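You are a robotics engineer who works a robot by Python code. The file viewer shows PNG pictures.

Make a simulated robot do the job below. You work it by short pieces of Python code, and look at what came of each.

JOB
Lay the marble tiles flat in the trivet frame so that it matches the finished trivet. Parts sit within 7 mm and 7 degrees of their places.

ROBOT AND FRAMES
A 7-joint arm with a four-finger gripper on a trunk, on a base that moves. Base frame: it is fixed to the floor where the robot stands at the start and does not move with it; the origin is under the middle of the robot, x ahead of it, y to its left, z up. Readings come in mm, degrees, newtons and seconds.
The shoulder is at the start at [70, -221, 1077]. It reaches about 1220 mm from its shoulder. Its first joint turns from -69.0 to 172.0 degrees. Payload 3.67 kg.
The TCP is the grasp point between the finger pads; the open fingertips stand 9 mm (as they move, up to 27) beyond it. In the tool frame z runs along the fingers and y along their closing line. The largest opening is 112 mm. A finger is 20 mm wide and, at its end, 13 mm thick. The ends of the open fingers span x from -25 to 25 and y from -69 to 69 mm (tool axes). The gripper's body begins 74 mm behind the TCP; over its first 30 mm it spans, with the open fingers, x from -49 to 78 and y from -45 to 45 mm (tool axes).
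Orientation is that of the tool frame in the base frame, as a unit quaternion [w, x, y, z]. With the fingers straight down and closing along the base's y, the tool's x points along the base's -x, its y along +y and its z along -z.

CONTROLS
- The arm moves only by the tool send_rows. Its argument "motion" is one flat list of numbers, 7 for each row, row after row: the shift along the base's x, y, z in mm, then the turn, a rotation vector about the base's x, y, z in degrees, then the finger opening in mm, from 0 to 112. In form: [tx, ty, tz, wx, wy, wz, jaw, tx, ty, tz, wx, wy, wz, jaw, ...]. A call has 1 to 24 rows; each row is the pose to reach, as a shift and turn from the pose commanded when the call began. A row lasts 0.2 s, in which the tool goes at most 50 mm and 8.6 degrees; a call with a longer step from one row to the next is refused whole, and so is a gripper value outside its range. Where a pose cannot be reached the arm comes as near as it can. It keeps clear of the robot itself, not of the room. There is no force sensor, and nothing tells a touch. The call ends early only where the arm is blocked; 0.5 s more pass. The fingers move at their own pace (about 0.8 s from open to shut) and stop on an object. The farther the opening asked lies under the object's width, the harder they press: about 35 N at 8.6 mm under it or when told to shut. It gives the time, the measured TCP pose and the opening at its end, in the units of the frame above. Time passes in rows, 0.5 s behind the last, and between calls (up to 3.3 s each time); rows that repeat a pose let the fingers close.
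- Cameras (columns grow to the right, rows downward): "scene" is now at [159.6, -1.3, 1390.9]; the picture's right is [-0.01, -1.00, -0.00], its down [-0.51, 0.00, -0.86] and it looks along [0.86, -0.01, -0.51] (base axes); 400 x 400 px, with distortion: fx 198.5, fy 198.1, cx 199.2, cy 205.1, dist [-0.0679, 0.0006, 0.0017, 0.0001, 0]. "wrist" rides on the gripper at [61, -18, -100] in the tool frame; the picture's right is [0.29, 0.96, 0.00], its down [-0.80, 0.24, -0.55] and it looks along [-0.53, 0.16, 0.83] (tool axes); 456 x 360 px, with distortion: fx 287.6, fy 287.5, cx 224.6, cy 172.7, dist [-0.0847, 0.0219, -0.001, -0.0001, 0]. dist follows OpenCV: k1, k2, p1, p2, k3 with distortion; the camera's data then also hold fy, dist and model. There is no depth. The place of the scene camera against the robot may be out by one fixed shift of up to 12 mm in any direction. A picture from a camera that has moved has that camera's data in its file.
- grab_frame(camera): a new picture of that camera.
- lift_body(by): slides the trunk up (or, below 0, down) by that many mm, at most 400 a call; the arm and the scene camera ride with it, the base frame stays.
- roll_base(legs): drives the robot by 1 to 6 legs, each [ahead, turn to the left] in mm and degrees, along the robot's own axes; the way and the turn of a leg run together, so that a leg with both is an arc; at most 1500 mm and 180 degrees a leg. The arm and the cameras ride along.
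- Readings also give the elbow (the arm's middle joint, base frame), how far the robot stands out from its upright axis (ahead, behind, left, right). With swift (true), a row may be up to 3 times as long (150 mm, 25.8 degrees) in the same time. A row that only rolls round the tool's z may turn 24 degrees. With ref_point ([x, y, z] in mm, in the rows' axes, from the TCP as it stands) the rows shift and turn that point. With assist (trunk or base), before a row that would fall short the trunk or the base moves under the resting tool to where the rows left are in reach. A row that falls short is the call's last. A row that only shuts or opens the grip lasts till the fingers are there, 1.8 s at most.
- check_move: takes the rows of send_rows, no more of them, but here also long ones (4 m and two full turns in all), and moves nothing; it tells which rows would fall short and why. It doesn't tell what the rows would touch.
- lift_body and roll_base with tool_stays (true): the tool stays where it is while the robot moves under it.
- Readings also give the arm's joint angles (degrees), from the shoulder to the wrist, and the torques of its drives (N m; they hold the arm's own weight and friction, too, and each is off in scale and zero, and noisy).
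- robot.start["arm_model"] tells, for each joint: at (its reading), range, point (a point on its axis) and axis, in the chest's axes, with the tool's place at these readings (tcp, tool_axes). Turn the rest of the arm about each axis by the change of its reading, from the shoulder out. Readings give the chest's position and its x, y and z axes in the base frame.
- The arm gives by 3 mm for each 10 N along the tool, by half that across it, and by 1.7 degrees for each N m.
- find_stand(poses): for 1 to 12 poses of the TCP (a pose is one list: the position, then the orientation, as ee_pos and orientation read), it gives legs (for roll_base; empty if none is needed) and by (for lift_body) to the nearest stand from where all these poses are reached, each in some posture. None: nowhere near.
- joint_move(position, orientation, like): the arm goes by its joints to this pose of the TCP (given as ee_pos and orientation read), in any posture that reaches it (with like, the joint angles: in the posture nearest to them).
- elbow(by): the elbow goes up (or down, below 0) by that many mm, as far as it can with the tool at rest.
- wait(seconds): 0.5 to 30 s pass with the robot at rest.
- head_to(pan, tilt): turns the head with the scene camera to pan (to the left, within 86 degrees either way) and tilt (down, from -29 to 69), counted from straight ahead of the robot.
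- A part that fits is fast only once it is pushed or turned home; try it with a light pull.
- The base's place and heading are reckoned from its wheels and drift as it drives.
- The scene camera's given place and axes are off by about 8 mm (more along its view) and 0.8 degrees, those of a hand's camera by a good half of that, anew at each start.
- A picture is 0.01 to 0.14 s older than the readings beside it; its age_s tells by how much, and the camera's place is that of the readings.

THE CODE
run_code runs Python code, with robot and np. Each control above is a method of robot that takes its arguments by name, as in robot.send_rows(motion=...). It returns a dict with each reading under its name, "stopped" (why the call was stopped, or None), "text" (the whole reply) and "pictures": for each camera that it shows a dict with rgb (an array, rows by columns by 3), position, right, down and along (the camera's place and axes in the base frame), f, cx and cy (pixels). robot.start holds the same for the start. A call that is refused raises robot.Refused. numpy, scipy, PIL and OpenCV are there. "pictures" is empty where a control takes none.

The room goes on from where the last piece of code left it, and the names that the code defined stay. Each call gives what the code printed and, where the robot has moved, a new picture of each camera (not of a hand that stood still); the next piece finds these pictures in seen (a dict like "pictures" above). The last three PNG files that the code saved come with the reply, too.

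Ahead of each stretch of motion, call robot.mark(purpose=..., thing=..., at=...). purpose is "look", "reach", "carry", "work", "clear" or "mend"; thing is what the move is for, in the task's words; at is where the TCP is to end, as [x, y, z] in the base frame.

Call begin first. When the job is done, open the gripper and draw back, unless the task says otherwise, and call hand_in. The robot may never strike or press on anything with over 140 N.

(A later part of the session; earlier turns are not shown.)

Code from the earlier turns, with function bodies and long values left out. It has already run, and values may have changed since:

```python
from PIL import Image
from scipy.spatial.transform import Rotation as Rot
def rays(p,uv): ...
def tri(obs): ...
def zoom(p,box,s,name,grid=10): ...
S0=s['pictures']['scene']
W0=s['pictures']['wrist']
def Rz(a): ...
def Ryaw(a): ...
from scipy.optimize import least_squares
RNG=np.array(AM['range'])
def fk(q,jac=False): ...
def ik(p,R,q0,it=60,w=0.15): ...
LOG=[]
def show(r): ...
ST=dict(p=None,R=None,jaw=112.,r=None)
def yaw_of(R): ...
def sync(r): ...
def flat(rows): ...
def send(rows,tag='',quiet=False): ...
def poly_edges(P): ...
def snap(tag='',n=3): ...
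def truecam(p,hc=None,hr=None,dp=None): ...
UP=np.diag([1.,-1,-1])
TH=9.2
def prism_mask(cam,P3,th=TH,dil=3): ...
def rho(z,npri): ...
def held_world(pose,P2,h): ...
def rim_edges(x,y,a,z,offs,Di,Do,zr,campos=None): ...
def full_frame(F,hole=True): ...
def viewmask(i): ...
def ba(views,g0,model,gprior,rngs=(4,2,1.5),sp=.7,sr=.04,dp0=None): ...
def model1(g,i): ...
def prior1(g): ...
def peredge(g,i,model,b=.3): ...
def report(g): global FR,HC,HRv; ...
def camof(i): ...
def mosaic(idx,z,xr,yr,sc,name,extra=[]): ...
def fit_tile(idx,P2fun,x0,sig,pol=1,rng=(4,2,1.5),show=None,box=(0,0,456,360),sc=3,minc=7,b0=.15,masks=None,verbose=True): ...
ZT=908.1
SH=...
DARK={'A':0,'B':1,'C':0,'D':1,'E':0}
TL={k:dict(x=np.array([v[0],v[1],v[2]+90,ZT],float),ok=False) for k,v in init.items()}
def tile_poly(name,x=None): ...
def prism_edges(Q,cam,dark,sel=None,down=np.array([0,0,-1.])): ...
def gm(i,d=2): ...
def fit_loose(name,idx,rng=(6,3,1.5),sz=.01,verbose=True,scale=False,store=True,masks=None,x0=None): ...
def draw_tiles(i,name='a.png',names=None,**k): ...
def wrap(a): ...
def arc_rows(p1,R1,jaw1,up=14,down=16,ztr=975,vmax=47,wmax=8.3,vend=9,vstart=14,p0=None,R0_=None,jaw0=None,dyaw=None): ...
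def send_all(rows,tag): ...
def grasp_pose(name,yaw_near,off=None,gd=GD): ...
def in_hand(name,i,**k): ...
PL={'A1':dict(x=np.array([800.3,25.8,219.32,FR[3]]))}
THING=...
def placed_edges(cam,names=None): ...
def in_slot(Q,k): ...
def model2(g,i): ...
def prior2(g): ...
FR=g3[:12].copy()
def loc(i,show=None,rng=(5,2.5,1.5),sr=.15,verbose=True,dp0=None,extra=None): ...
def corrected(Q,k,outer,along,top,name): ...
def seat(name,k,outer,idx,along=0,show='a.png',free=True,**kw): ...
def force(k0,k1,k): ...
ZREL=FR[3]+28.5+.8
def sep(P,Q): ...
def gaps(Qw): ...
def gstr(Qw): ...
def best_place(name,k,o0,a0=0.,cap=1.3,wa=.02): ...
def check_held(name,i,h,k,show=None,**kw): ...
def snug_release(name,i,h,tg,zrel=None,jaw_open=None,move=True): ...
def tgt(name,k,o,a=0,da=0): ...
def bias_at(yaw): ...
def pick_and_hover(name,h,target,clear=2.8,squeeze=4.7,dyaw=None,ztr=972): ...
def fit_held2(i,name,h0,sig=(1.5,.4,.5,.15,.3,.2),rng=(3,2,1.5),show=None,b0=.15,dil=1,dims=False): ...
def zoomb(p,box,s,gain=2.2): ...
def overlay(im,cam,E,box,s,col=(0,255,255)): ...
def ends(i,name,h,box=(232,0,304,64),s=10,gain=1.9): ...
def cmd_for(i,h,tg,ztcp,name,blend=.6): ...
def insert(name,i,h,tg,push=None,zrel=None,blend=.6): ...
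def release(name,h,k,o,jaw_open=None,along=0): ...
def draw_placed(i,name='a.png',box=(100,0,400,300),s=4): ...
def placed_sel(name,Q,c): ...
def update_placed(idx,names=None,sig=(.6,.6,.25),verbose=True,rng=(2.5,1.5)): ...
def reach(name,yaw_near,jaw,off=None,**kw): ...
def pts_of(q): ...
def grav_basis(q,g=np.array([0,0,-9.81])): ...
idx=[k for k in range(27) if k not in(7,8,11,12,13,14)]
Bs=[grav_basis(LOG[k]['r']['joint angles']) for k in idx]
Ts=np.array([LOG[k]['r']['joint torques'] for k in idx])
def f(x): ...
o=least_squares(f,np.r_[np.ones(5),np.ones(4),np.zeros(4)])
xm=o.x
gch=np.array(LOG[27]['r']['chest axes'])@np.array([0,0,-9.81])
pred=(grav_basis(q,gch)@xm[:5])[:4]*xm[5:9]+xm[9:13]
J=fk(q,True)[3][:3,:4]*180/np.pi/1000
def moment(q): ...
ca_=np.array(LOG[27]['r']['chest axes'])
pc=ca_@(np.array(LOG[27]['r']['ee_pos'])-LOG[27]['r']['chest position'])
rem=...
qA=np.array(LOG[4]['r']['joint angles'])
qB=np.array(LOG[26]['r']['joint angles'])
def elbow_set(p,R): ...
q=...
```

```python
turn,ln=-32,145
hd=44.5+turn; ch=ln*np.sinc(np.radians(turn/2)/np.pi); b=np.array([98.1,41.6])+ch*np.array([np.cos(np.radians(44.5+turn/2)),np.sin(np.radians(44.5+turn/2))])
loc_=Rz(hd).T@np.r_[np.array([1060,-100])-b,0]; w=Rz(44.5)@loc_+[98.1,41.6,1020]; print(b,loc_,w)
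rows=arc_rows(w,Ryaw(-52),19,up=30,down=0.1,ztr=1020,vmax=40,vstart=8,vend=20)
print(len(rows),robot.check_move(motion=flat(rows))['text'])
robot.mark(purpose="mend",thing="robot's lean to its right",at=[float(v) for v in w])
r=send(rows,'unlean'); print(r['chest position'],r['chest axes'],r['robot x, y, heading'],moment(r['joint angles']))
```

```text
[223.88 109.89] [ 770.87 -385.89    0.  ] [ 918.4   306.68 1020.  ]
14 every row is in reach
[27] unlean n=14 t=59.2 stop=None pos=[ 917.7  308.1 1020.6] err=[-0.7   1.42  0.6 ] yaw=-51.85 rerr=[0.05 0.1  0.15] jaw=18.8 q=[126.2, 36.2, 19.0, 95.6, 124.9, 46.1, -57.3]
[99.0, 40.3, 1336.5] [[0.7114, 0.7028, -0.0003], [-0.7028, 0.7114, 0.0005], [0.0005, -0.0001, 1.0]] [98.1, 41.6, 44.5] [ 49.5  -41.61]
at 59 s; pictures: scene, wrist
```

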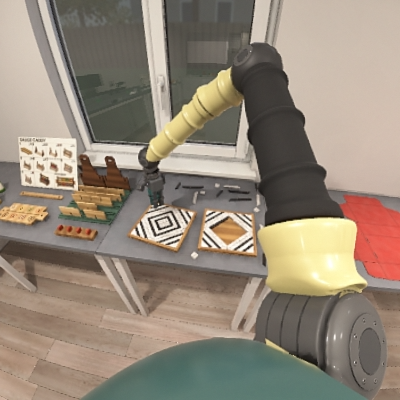

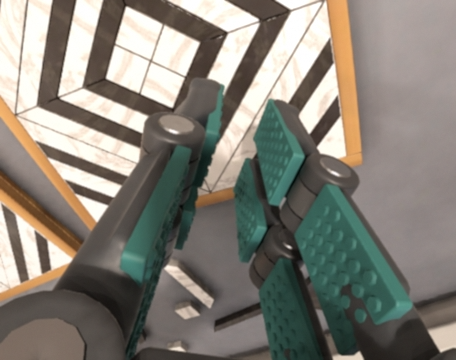

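```python
i=snap('before roll')
robot.mark(purpose="mend",thing="stand facing the table",at=[1060,-100,1020])
r=robot.roll_base(legs=[[145,-32]]); show(r)
r=robot.head_to(pan=-18,tilt=46); show(r); print(r['chest axes'])
sync(r); i=snap('after roll')
pose=loc(i,rng=(16,10,5,2.5,1.5),sr=.5,show='a.png')
draw_tiles(i,'b.png',names=[n for n in TL if not TL[n].get('gone')])
```

```text
snap[28] means=[115, 132, 131] camtool=[ 916.06  307.71 1020.47] err=[-2.34  1.03  0.47] yaw=-51.85 rerr=[-0.02  0.16  0.15]
{'stopped': None, 't': 61.5, 'ee_pos': [1061.8, -94.4, 1022.1], 'orientation': [-0.001, 0.666, 0.746, 0.0], 'gripper_width': 18.8, 'joint angles': [126.2, 36.2, 19.1, 95.5, 124.8, 46.3, -57.3], 'elbow': [764.5, -299.2, 1561.3], 'trunk travel left (down, up)': [-785.0, 55.0], 'robot x, y, heading': [223.8, 107.7, 12.8], 'chest position': [225.2, 108.9, 1336.3], 'head pan, tilt': [-42.0, 42.1]}
{'stopped': None, 't': 62.8, 'ee_pos': [1061.5, -93.9, 1022.5], 'orientation': [-0.001, 0.666, 0.746, 0.0], 'gripper_width': 18.8, 'joint angles': [126.2, 36.2, 19.1, 95.5, 124.8, 46.3, -57.3], 'elbow': [764.5, -299.2, 1561.3], 'trunk travel left (down, up)': [-785.0, 55.0], 'robot x, y, heading': [223.8, 107.7, 12.8], 'chest position': [223.8, 107.9, 1338.1], 'head pan, tilt': [-18.0, 46.0]}
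[[0.9742, 0.2257, -0.0003], [-0.2257, 0.9742, 0.0005], [0.0004, -0.0005, 1.0]]
  snap[29] means=[116, 116, 115] camtool=[1061.1   -93.29 1021.72] err=[-0.4   0.61 -0.78] yaw=-83.53 rerr=[-0.08  0.12 -0.01]
  loc[29] dp=[ 0.18 -0.55  0.15 -0.33  0.01 -0.05  0.16] n=245 med=0.042 sd=[0.43 0.47 0.56 0.09] true-cmd=[-0.21  0.06 -0.63] rot-cmd=[-0.41  0.13 -0.06]
at 63 s; pictures: scene, wrist, a.png, b.png
```

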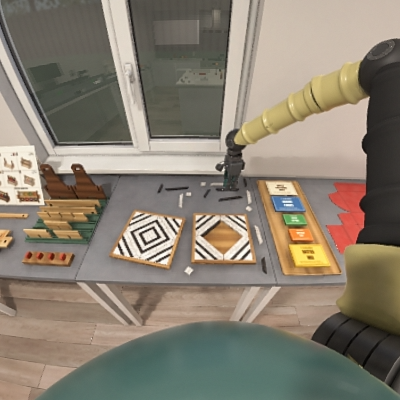

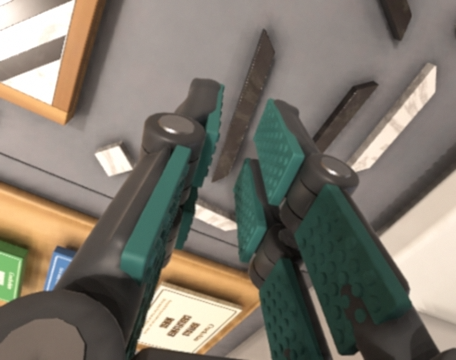

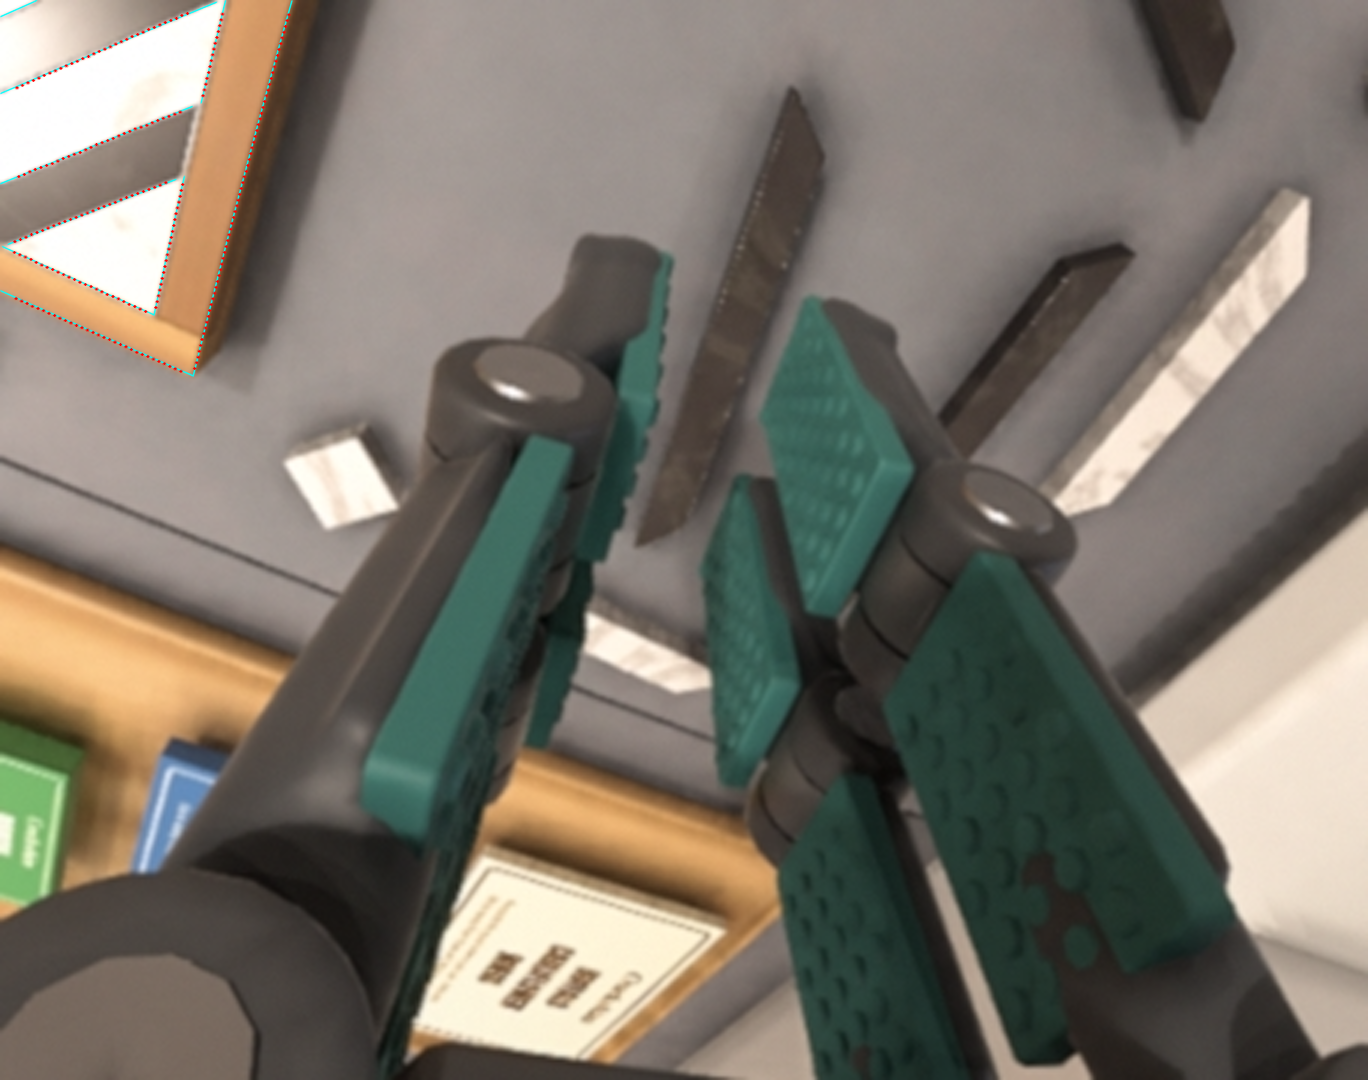

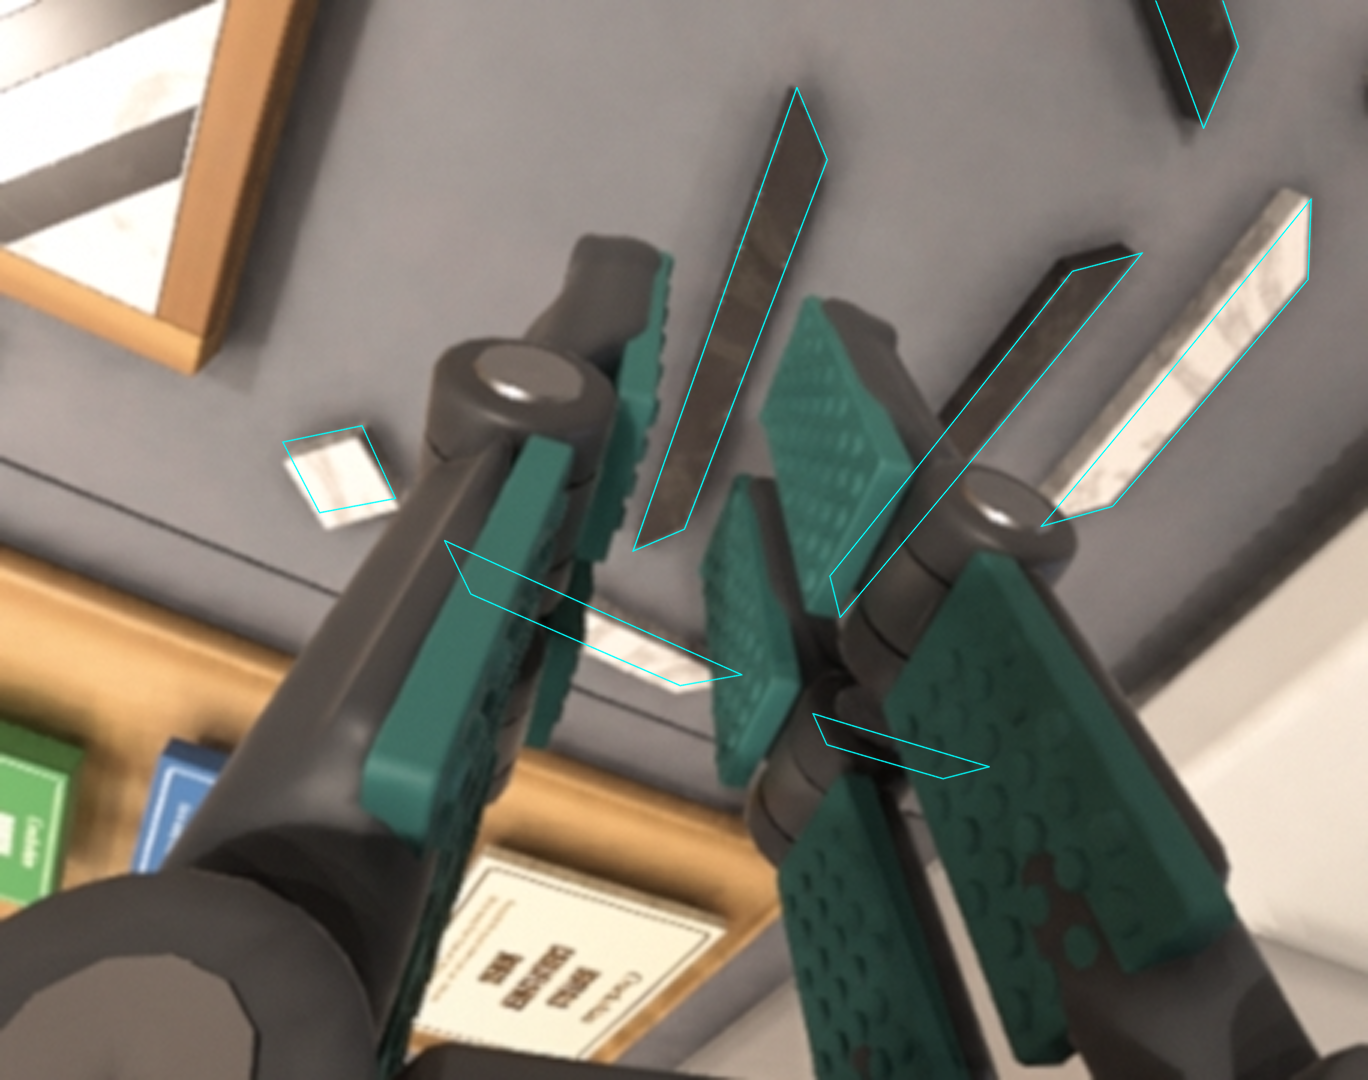

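```python
pose=loc(i)
ST['p']=ST['p']+[0,-.4,-1.0]; ST['R']=Ryaw(-83.55)
for nme,v in [('E3',[27,29]),('C3',[27,29]),('C2',[9,29]),('B4',[3,29])]: fit_loose(nme,v,rng=(8,4,2,1.5))
def descend_rows(pg,Rg,jaw,prof=(.3,.62,.85,.96,1),lat=(.5,.9,1,1,1)):
    p0,Ra=ST['p'],ST['R']; rv=Rot.from_matrix(Rg@Ra.T).as_rotvec()
    return [(np.r_[p0[:2]+(pg-p0)[:2]*l,p0[2]+(pg-p0)[2]*u],Rot.from_rotvec(rv*l).as_matrix()@Ra,jaw) for u,l in zip(prof,lat)]
def at_tile(name,**kw):
    i=snap('at '+name); loc(i,verbose=False); ca_=np.array(ST['r']['chest axes']); print('  lean',np.degrees(ca_[:2,2]),'moment',moment(ST['r']['joint angles']))
    pt,Rt=LOG[i]['true']; RU=Rt@UP; x=TL[name]['x']
    h0=np.r_[RU.T@(np.r_[x[:2],ZT]-pt),wrap(x[2]-yaw_of(Rt)-180),0,0]
    if name[0]=='E': h0[3]=(h0[3]+45)%90-45
    print('  expected',h0)
    return i,fit_held2(i,name,h0,sig=(2,2,.7,1.5,.1,.1),rng=(5,3,1.5),show='a.png')
pg,Rg=grasp_pose('B3',-84); pg=pg-bias_at(yaw_of(Rg))*[1,1,0]
robot.mark(purpose="reach",thing=THING['B'],at=[float(v) for v in pg])
r=send(descend_rows(pg,Rg,19),'at B3'); i,h=at_tile('B3')
```

```text
loc[29] dp=[ 0.24 -0.96  0.35 -0.1   0.02 -0.05  0.15] n=246 med=0.040 sd=[0.27 0.29 0.42 0.08] true-cmd=[-0.16 -0.35 -0.43] rot-cmd=[-0.18  0.14 -0.06]
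  E3 [ 998.87 -190.12  130.78  908.1    -0.     -0.  ] n [89, 61] med 0.21 sd [0.06 0.06 0.38 0.01]
  C3 [1079.88 -214.08  171.03  908.1     0.      0.  ] n [102, 50] med 0.11 sd [0.23 0.11 0.22 0.01]
  C2 [1194.28  -73.57  267.11  908.1     0.      0.  ] n [62, 172] med 0.2 sd [0.05 0.15 0.12 0.01]
  B4 [1149.33 -113.35   84.98  908.1    -0.     -0.  ] n [122, 154] med 0.1 sd [0.09 0.24 0.17 0.01]
[29] at B3 n=5 t=64.4 stop=None pos=[1082.5 -108.2  931.3] err=[1.91 0.23 0.6 ] yaw=-84.00 rerr=[-0.01  0.16  0.3 ] jaw=18.8 q=[116.4, 35.6, 20.2, 89.3, 124.0, 41.9, -58.8]
  snap[30] means=[107, 106, 110] camtool=[1080.67 -108.03  930.07] err=[ 0.08  0.4  -0.63] yaw=-83.88 rerr=[0.   0.3  0.42]
  lean [-0.02  0.05] moment [ 51.86 -41.99]
  expected [ -6.78   0.17 -21.97 179.58   0.     0.  ]
  held [ -6.79   0.76 -22.96 178.99  -0.02   0.    -0.    -0.  ] d [-0.01  0.59 -0.99 -0.59 -0.02  0.  ] n [82 17 56 36] res [0.31, 0.12, 0.09, 0.1]
at 64 s; pictures: scene, wrist, a.png
```

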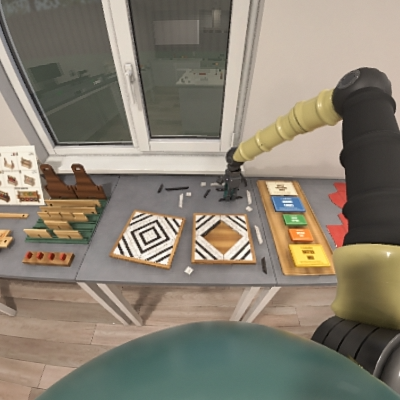

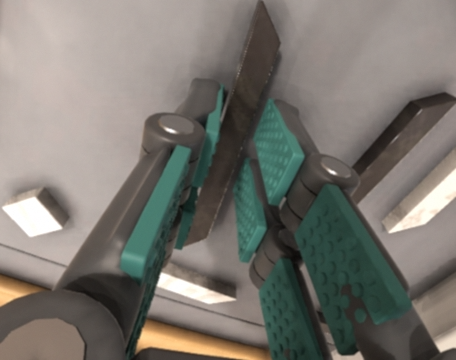

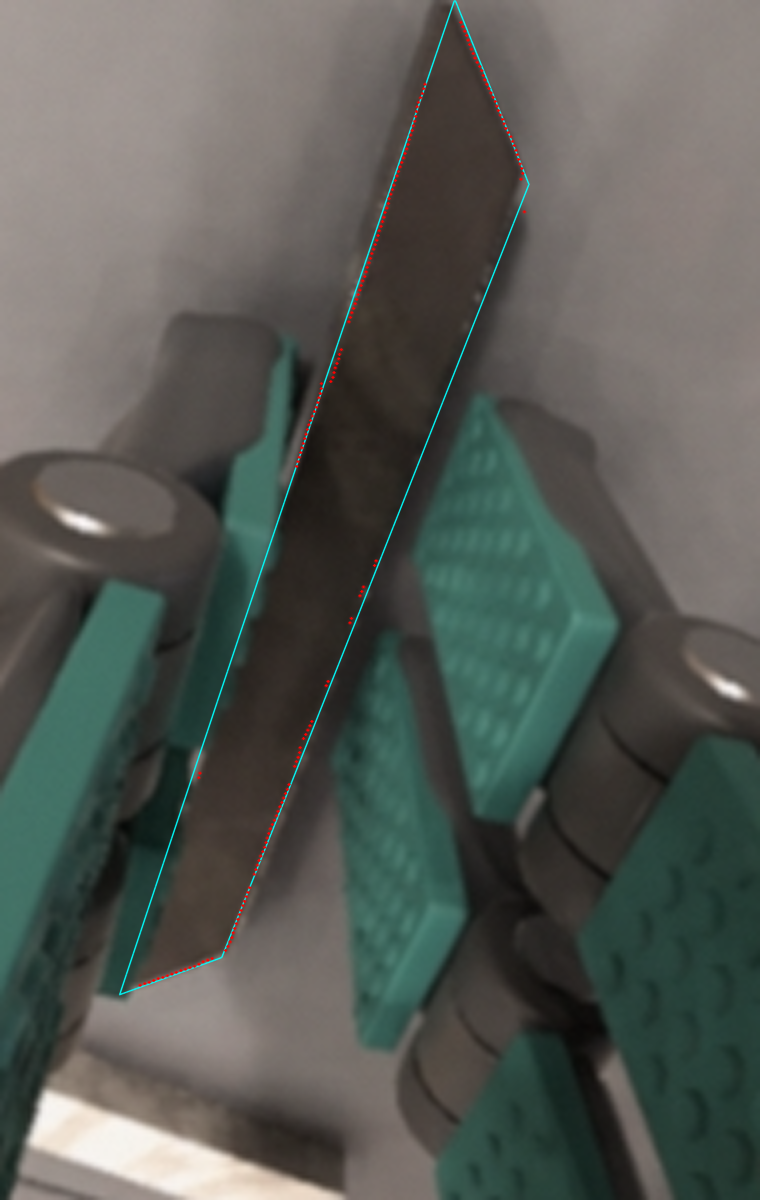

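```python
def hover_check(name,h,k,target,**kw):
    i=pick_and_hover(name,h,target,**kw)
    ca_=np.array(ST['r']['chest axes']); print('  lean',np.degrees(ca_[:2,2]),'moment',moment(ST['r']['joint angles']))
    pose=loc(i); h2=fit_held2(i,name,h); LOG[i]['held']=(SH[name[0]],h2)
    update_placed([i]); Qw=held_world(pose,SH[name[0]],h2); print(in_slot(Qw,k).round(2).tolist(),gstr(Qw))
    box=(130,0,370,290); im=zoomb(LOG[i]['alts'],box,4,1.25 if DARK[name[0]] else 1.05)
    overlay(im,camof(i),np.concatenate([poly_edges(t['Q']) for t in PL.values()]),box,4,(255,0,255)); overlay(im,camof(i),poly_edges(Qw),box,4)
    Image.fromarray(im).save('a.png')
    return i,h2
tg=best_place('B3',3,64.0,cap=2)
h=np.array([-6.8,0,-22.9,180,0,0])
i,h2=hover_check('B3',h,3,tg)
```

```text
best B3 [63.99 -0.01  0.02] {'A1': 1.31, 'A3': 1.31, 'A2': 2.2}
[30] over slot B3 n=12 t=68.1 stop=None pos=[800.3 -61.6 950.7] err=[2.95 0.45 0.03] yaw=-50.41 rerr=[-0.1   0.05  0.27] jaw=11.7 q=[131.5, 29.2, 6.4, 130.4, 87.2, 24.0, -41.9]
  snap[31] means=[115, 123, 126] camtool=[797.88 -62.33 949.62] err=[ 0.54 -0.29 -1.04] yaw=-50.42 rerr=[-0.16  0.09  0.26]
  lean [-0.01  0.03] moment [ 40.76 -36.06]
  loc[31] dp=[-0.7  -0.4   0.85 -0.03 -0.13 -0.17  0.33] n=846 med=0.054 sd=[0.05 0.08 0.06 0.03] true-cmd=[-0.16 -0.68 -0.2 ] rot-cmd=[-0.2  -0.04  0.1 ]
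  held [ -6.58   0.3  -23.09 179.82  -0.16   0.01   0.    -0.  ] d [ 0.22  0.3  -0.19 -0.18 -0.16  0.01] n [65  7 92 35] res [0.18, 0.03, 0.26, 0.0]
  A1 k2 outer 79.21 79.73 along -0.25 moved [-0.05  0.07 -0.07] n [[22, 0, 81]]
  A3 k0 outer 79.57 79.31 along -0.27 moved [ 0.03 -0.03  0.  ] n [[16, 0, 8]]
  A2 k3 outer 80.31 79.64 along 0.06 moved [0.03 0.02 0.12] n [[53, 0, 32]]
  A4 k1 outer 80.23 80.18 along 0.19 moved [-0.1  -0.08  0.04] n [[11, 0, 49]]
  B1 k1 outer 65.98 65.46 along 0.03 moved [-0.09 -0.07  0.1 ] n [[0, 0, 64, 47]]
[[64.77, -63.31, 11.03], [64.92, 65.69, 11.07], [53.0, 53.8, 11.04], [52.89, -51.4, 11.01]] {'A1': 2.67, 'A3': 0.15, 'A2': 1.08}
at 68 s; pictures: scene, wrist, a.png
```

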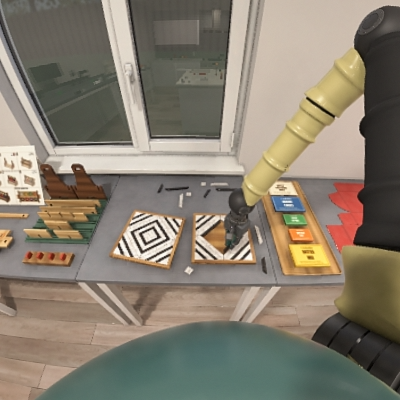

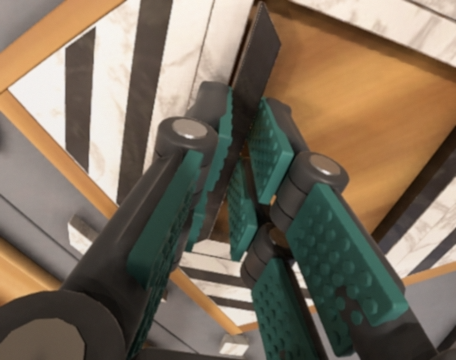

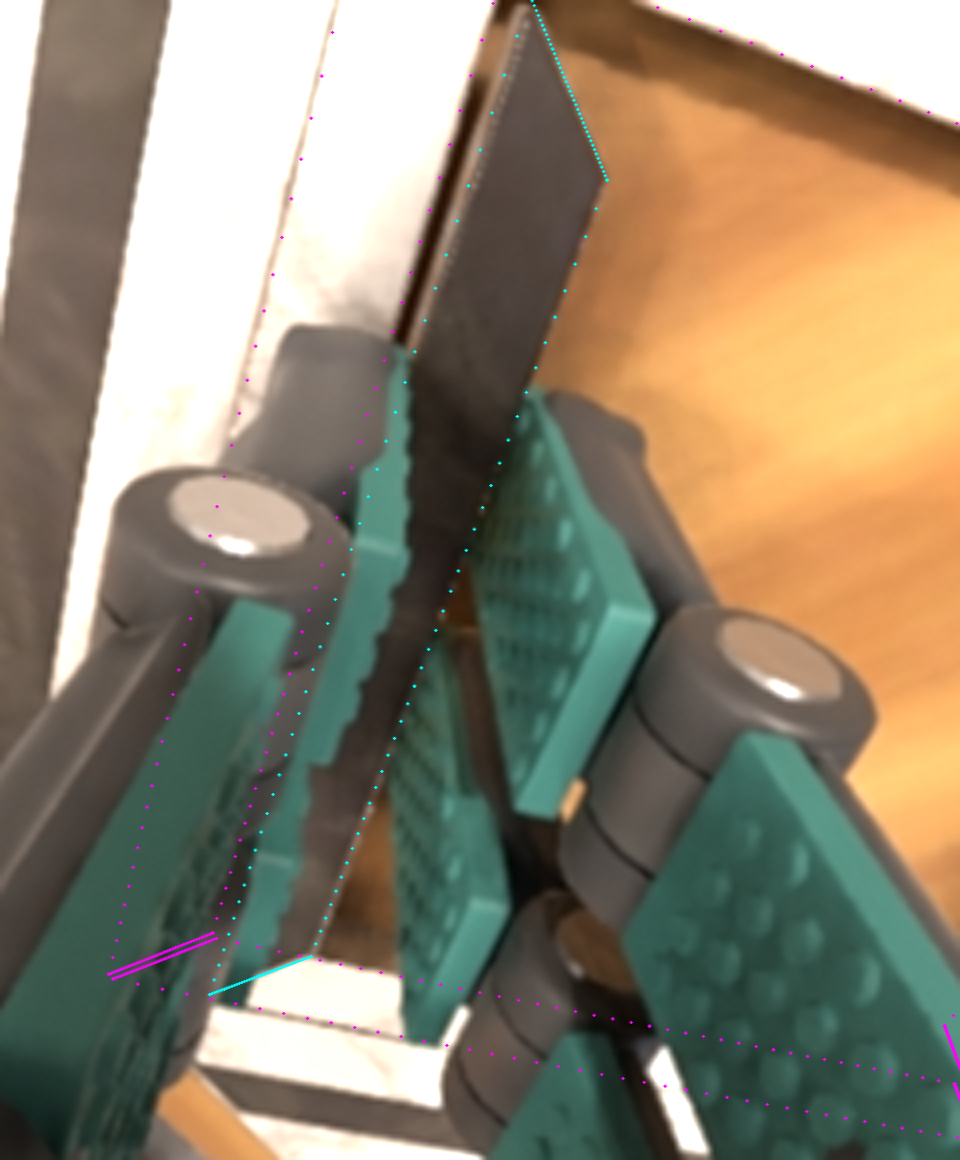

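```python
def insert(name,i,h,tg,push=None,zrel=None,blend=.6,bpush=.8):
    zrel=ZREL if zrel is None else zrel; j=ST['jaw']; z0=FR[3]+TH-h[2]
    rows=[(*cmd_for(i,h,tg,z,name,blend),j) for z in (z0+1.8,z0-.2,zrel)]
    if push is not None: rows.append((*cmd_for(i,h,push,zrel,name,bpush),j))
    print('  insert',[(r_[0]-ST['p']).round(2).tolist() for r_ in rows])
    r=send(rows,'in '+name); i2=snap('in '+name); LOG[i2]['held']=(SH[name[0]],h); LOG[i2]['name']=name
    return i2
def view_held(i,name,Qw,fn='a.png'):
    box=(130,0,370,290); im=zoomb(LOG[i]['alts'],box,4,1.25 if DARK[name[0]] else 1.05)
    overlay(im,camof(i),np.concatenate([poly_edges(t['Q']) for t in PL.values()]),box,4,(255,0,255)); overlay(im,camof(i),poly_edges(Qw),box,4)
    Image.fromarray(im).save(fn)
h2=np.array([-6.7,.12,-23.1,179.9,0,0])
tg=best_place('B3',3,64.0,cap=2)
i2=insert('B3',i,h2,tg,push=tgt('B3',3,66.6,0),blend=.15,bpush=.15)
h3,Qw=check_held('B3',i2,h2,3); view_held(i2,'B3',Qw)
```

```text
best B3 [63.91 -0.07  0.04] {'A1': 1.41, 'A3': 1.41, 'A2': 2.14}
  insert [[-0.21, 1.27, -0.12], [-0.21, 1.27, -2.12], [-0.21, 1.27, -4.92], [-2.24, -0.49, -4.92]]
[31] in B3 n=4 t=69.4 stop=None pos=[796.4 -63.  945.7] err=[ 1.3  -0.46 -0.04] yaw=-50.41 rerr=[-0.1   0.05  0.27] jaw=11.7 q=[131.0, 29.2, 6.3, 130.5, 85.8, 23.8, -40.5]
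  snap[32] means=[119, 132, 127] camtool=[795.58 -61.67 946.39] err=[0.47 0.87 0.65] yaw=-50.44 rerr=[-0.12  0.09  0.25]
  loc[32] dp=[-0.22 -1.17 -0.62 -0.05 -0.1  -0.17  0.35] n=843 med=0.060 sd=[0.05 0.08 0.06 0.03] true-cmd=[ 0.26 -0.3   0.03] rot-cmd=[-0.17 -0.02  0.08]
  held [ -6.53   0.29 -23.31 179.76  -0.17   0.    -0.    -0.  ] d [ 0.17  0.17 -0.21 -0.14 -0.17  0.  ] n [46  6 88 25] res [0.19, 0.29, 0.14, -0.05]
[[66.16, -64.46, 6.15], [66.49, 64.54, 6.09], [54.56, 52.67, 6.07], [54.29, -52.53, 6.12]] {'A1': 2.11, 'A3': 1.85, 'A2': -0.49} tcp z 945.77
at 69 s; pictures: scene, wrist, a.png
```

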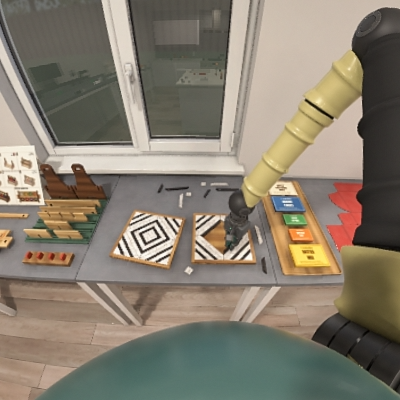

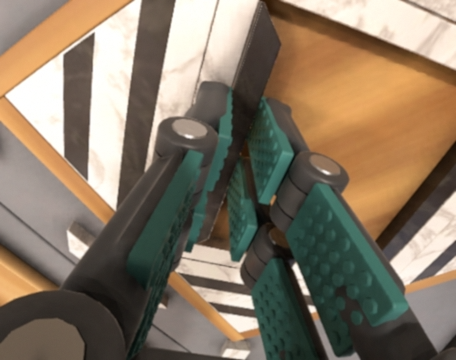

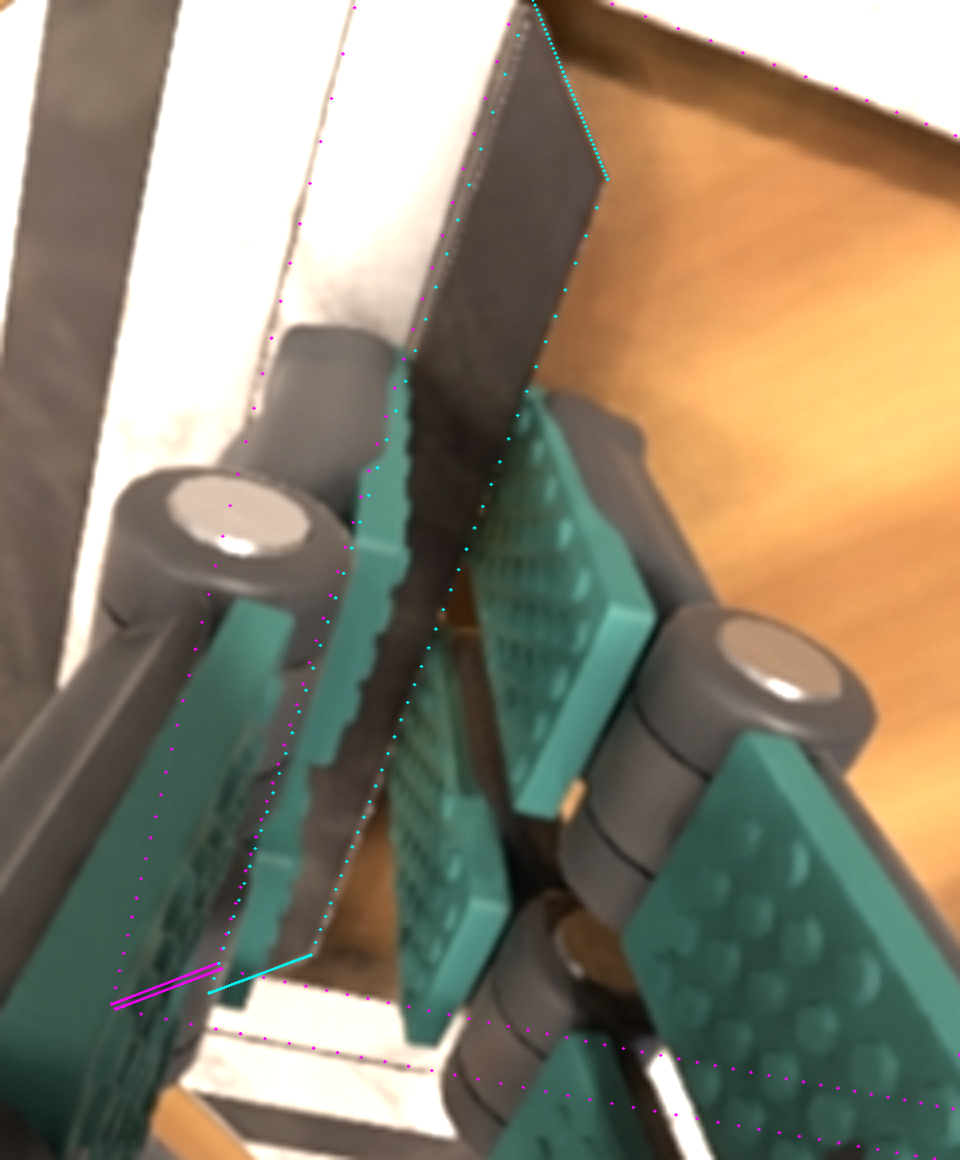

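```python
i3=release('B3',h2,3,66)
update_placed([i3]); draw_placed(i3)
S2=snap(cam='scene')
zoom(S0,(110,140,270,200),8,'b.png',10)
zoom(S2,(100,140,260,200),8,'c.png',10)
```

```text
[32] open B3 n=1 t=69.9 stop=None pos=[796.6 -63.4 945.4] err=[ 1.5  -0.86 -0.34] yaw=-50.41 rerr=[-0.05  0.15  0.27] jaw=18.6 q=[130.9, 29.2, 6.3, 130.5, 85.9, 23.8, -40.7]
  snap[33] means=[119, 120, 115] camtool=[795.84 -62.14 946.06] err=[0.73 0.4  0.32] yaw=-50.44 rerr=[-0.1   0.11  0.24]
  loc[33] dp=[-0.31 -1.24 -0.13 -0.05 -0.12 -0.17  0.35] n=818 med=0.068 sd=[0.05 0.08 0.06 0.03] true-cmd=[ 0.42 -0.84  0.18] rot-cmd=[-0.14 -0.01  0.07]
  A1 k2 outer 79.20 79.69 along -0.25 moved [ 0.02 -0.02  0.01] n [[21, 0, 83]]
  A3 k0 outer 79.55 79.31 along -0.27 moved [-0.    0.   -0.01] n [[33, 0, 24]]
  A2 k3 outer 80.39 79.60 along 0.06 moved [-0.01 -0.01  0.04] n [[37, 0, 54]]
  A4 k1 outer 80.32 80.15 along 0.19 moved [0.02 0.02 0.04] n [[12, 0, 41]]
  B1 k1 outer 66.08 65.44 along 0.04 moved [0.03 0.02 0.05] n [[0, 0, 56, 40]]
  B3 k3 outer 66.02 66.50 along 0.14 moved [-0.13 -0.02 -0.21] n [[2, 42, 13]]
Traceback (most recent call last):
  File "code70", line 4, in <module>
    S2=snap(cam='scene')
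TypeError: snap() got an unexpected keyword argument 'cam'
at 70 s; pictures: scene, wrist, a.png
```

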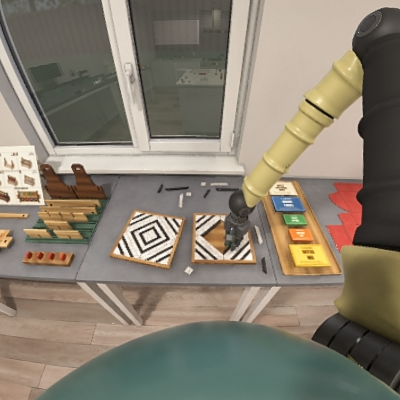

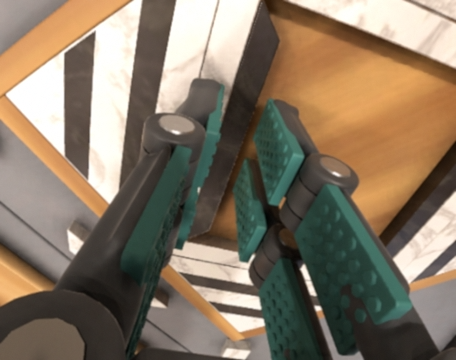

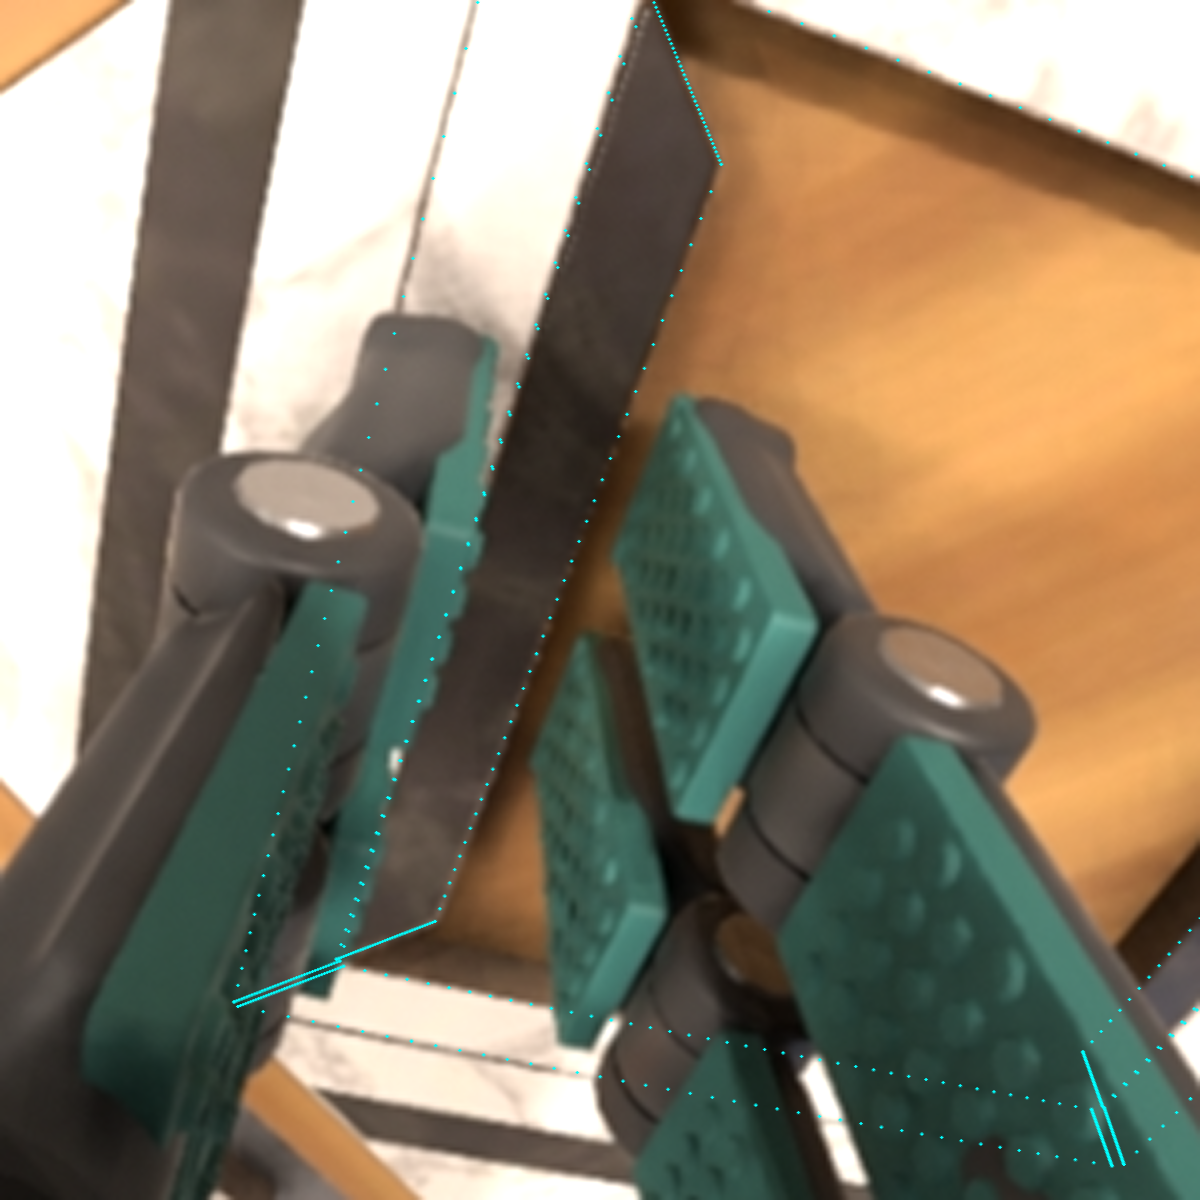

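```python
S2=seen['scene']
zoom(S0,(110,140,270,200),8,'a.png',10)
zoom(S2,(100,140,260,200),8,'b.png',10)
zoom(LOG[29]['p'],(330,100,456,360),4,'c.png',10)
print(S2['position'])
```

```text
[ 368.4  111.1 1623.5]
at 70 s; pictures: a.png, b.png, c.png
```

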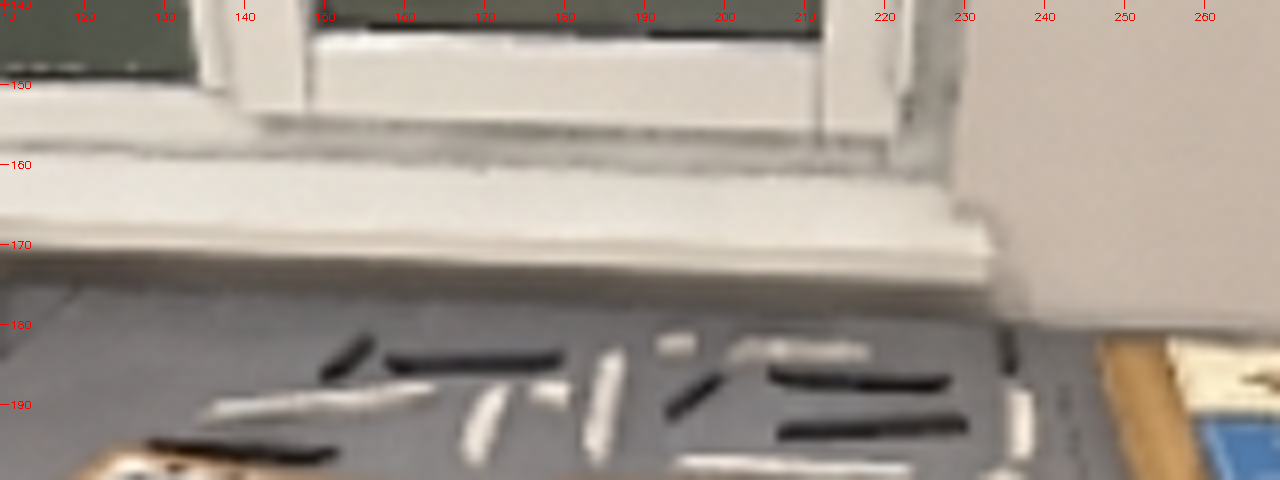

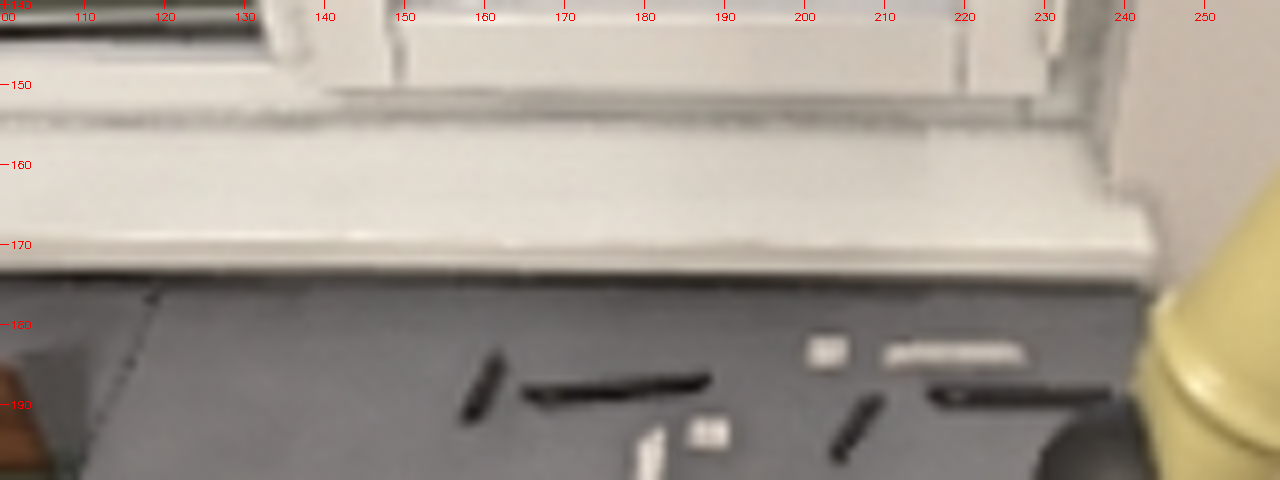

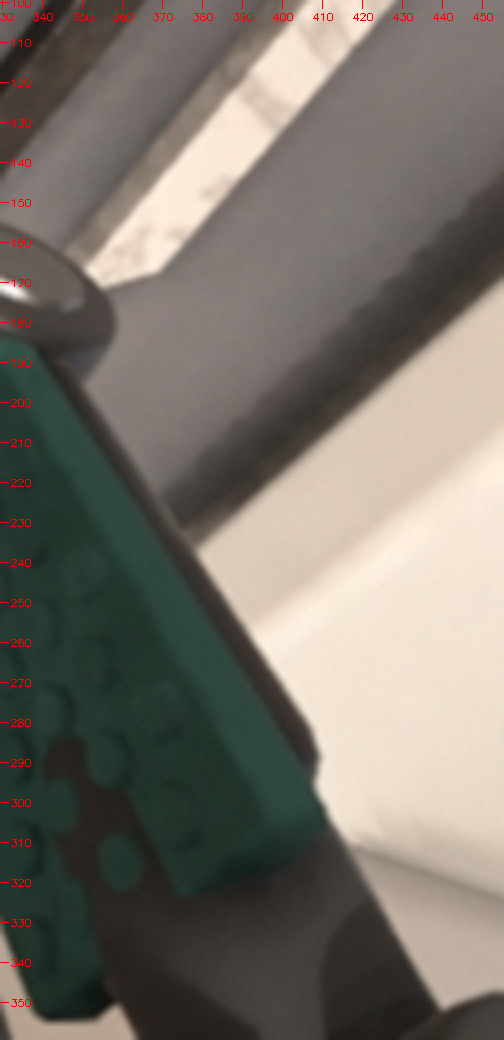

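```python
print(tri([(S0,(233,171)),(S2,(243.7,170.7))]),tri([(S0,(194,182.5)),(S2,(203,183.3))]),tri([(S0,(179,188.5)),(S2,(188,193.7))]))
def line_fit(obs,z0):
    # level line: x = a + b*y at height z
    def f(v): 
        out=[]
        for c,uv,w in obs:
            d=rays(c,uv); o=c['position']; A=np.array([v[0],0,v[2]])-o; t=np.array([v[1],1,0]); n=np.cross(A,t); n/=np.linalg.norm(n); out+=list(d@n*c['f']*w)
        return np.array(out)
    o=least_squares(f,[1250,.1,z0]); return o.x,o.fun
c29=camof(29); cW0=truecam(W0)
print('sill lower edge',line_fit([(c29,[(380,236),(455,169.5)],1),(S0,[(115,171),(230,175)],.5),(S2,[(105,173.3),(240,174.8)],.5)],930))
print('sill upper edge',line_fit([(c29,[(394,256),(455,206)],1),(S0,[(115,167.3),(230,170.8)],.5),(S2,[(105,169.5),(240,171)],.5)],950))
zoom(LOG[9]['p'],(100,300,330,360),5,'a.png',10); zoom(LOG[30]['p'],(300,250,456,360),5,'b.png',10); zoom(LOG[28]['p'],(300,250,456,360),5,'c.png',10)
```

```text
(array([1214.61, -200.82,  988.35]), [array([ 0.2, -0.1]), array([-0.2,  0.1])]) (array([1207.62,   19.36,  921.12]), [array([ 0.3, -0.1]), array([-0.3,  0.1])]) (array([1136.75,  102.86,  916.48]), [array([-0.2,  0.1]), array([ 0.2, -0.1])])
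sill lower edge (array([1196.59,    0.11,  980.52]), array([ 0.44, -0.51, -0.04, -0.16,  0.86,  0.75]))
sill upper edge (array([1190.28,    0.12, 1003.63]), array([ 0.66, -0.78, -0.03,  0.21,  1.02,  1.33]))
at 70 s; pictures: a.png, b.png, c.png
```

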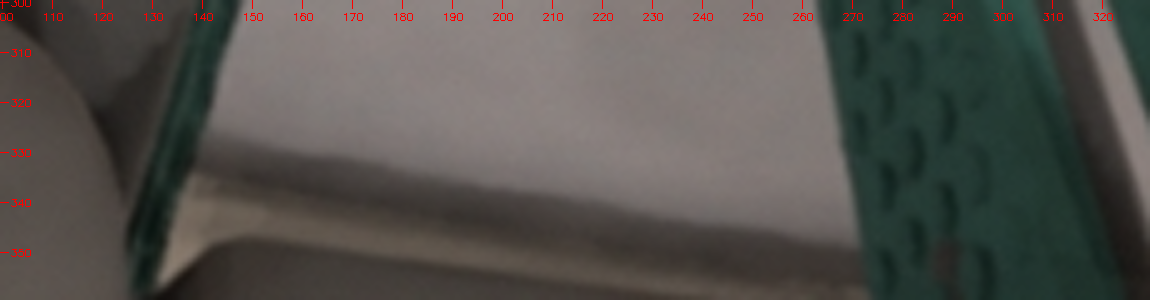

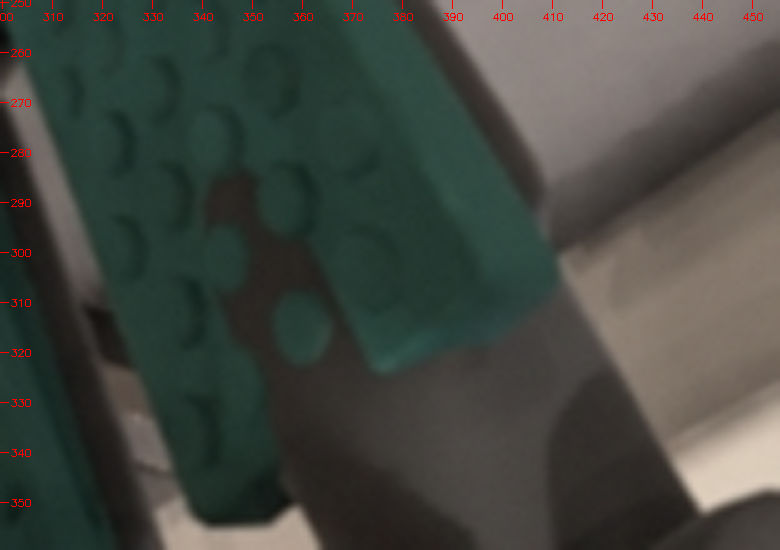

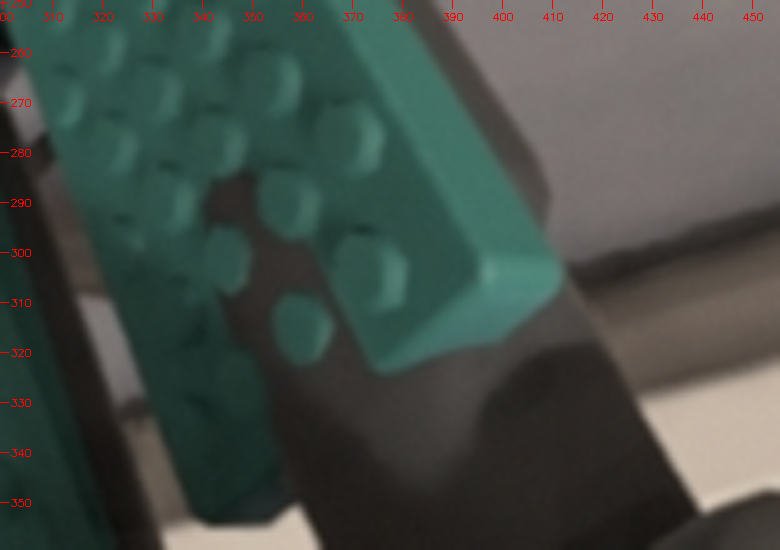

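```python
zoom(LOG[0]['p'],(20,220,200,360),6,'a.png',10); zoom(W0,(0,290,300,360),4,'b.png',10)
def zoomg(p,box,s,grid=10):
    zoom(p,box,s,'t.png',grid); return np.array(Image.open('t.png'))
Image.fromarray(np.hstack([zoomg(LOG[k]['p'],(380,230,456,360),5) for k in (15,27,23)])).save('c.png')
```

```text
at 70 s; pictures: b.png, t.png, c.png
```

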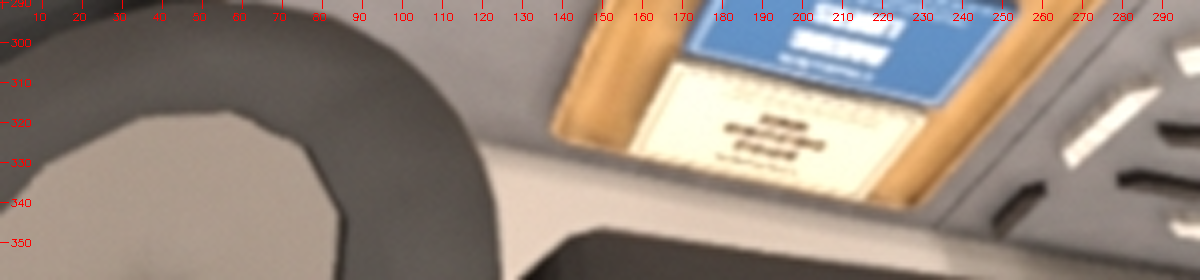

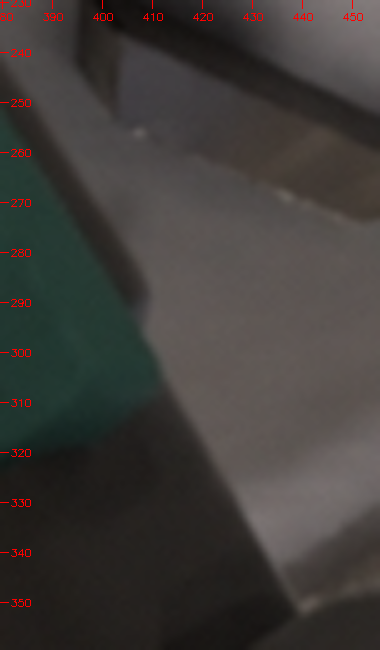

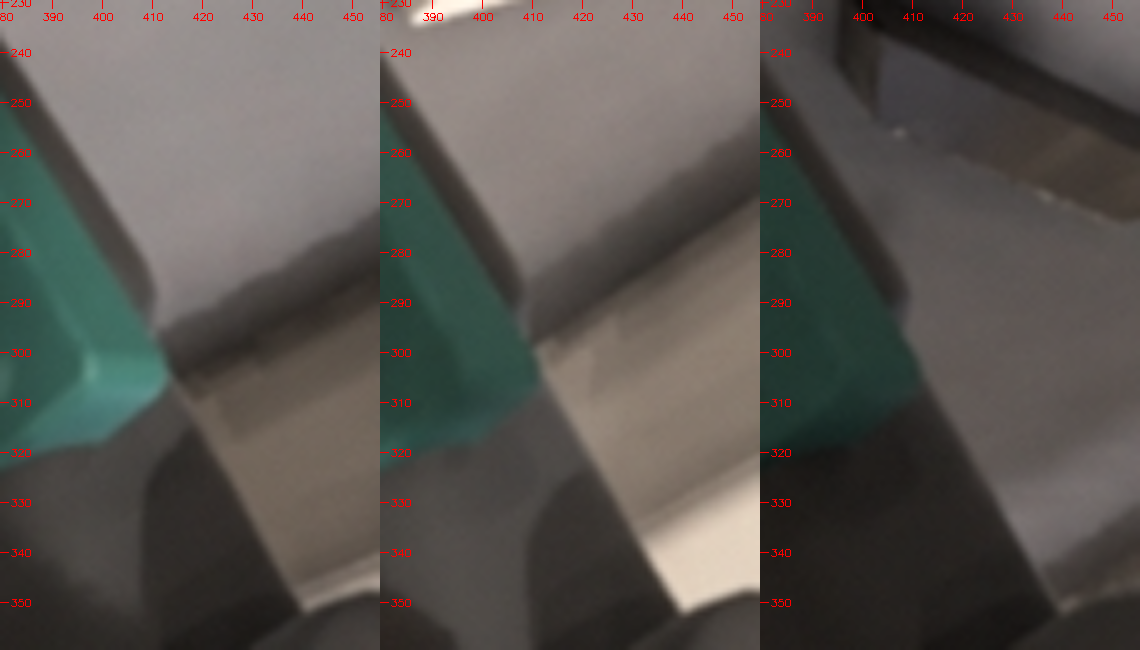

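```python
zoom(LOG[0]['p'],(20,220,200,360),6,'a.png',10)
low=[(camof(29),[(380,236),(455,169.5)],1),(camof(30),[(428,338.5),(455,323.5)],1),(camof(28),[(428,330),(455,320.3)],1),(camof(27),[(431.5,338),(455,324.5)],1),(camof(15),[(441,349),(455,342)],1)]
print('sill lower edge',line_fit(low,960))
foot=[(camof(30),[(412,300.5),(455,274)],1),(camof(27),[(411,299.5),(455,272)],1),(camof(15),[(415,306.5),(455,285.5)],1),(camof(9),[(140,334.3),(265,357)],1),(camof(28),[(414,307),(455,295)],1)]
print('wall foot',line_fit(foot,900))
```

```text
sill lower edge (array([1236.43,    0.11,  947.55]), array([ 0.43, -0.54, -2.27, -2.49,  0.39, -0.98,  2.47,  2.21,  0.6 ,  0.04]))
wall foot (array([1273.15,    0.09,  904.61]), array([-1.52, -0.34,  0.15,  1.48, -0.12,  0.19, -0.19,  1.17, -0.87, -0.43]))
at 70 s; pictures: a.png
```

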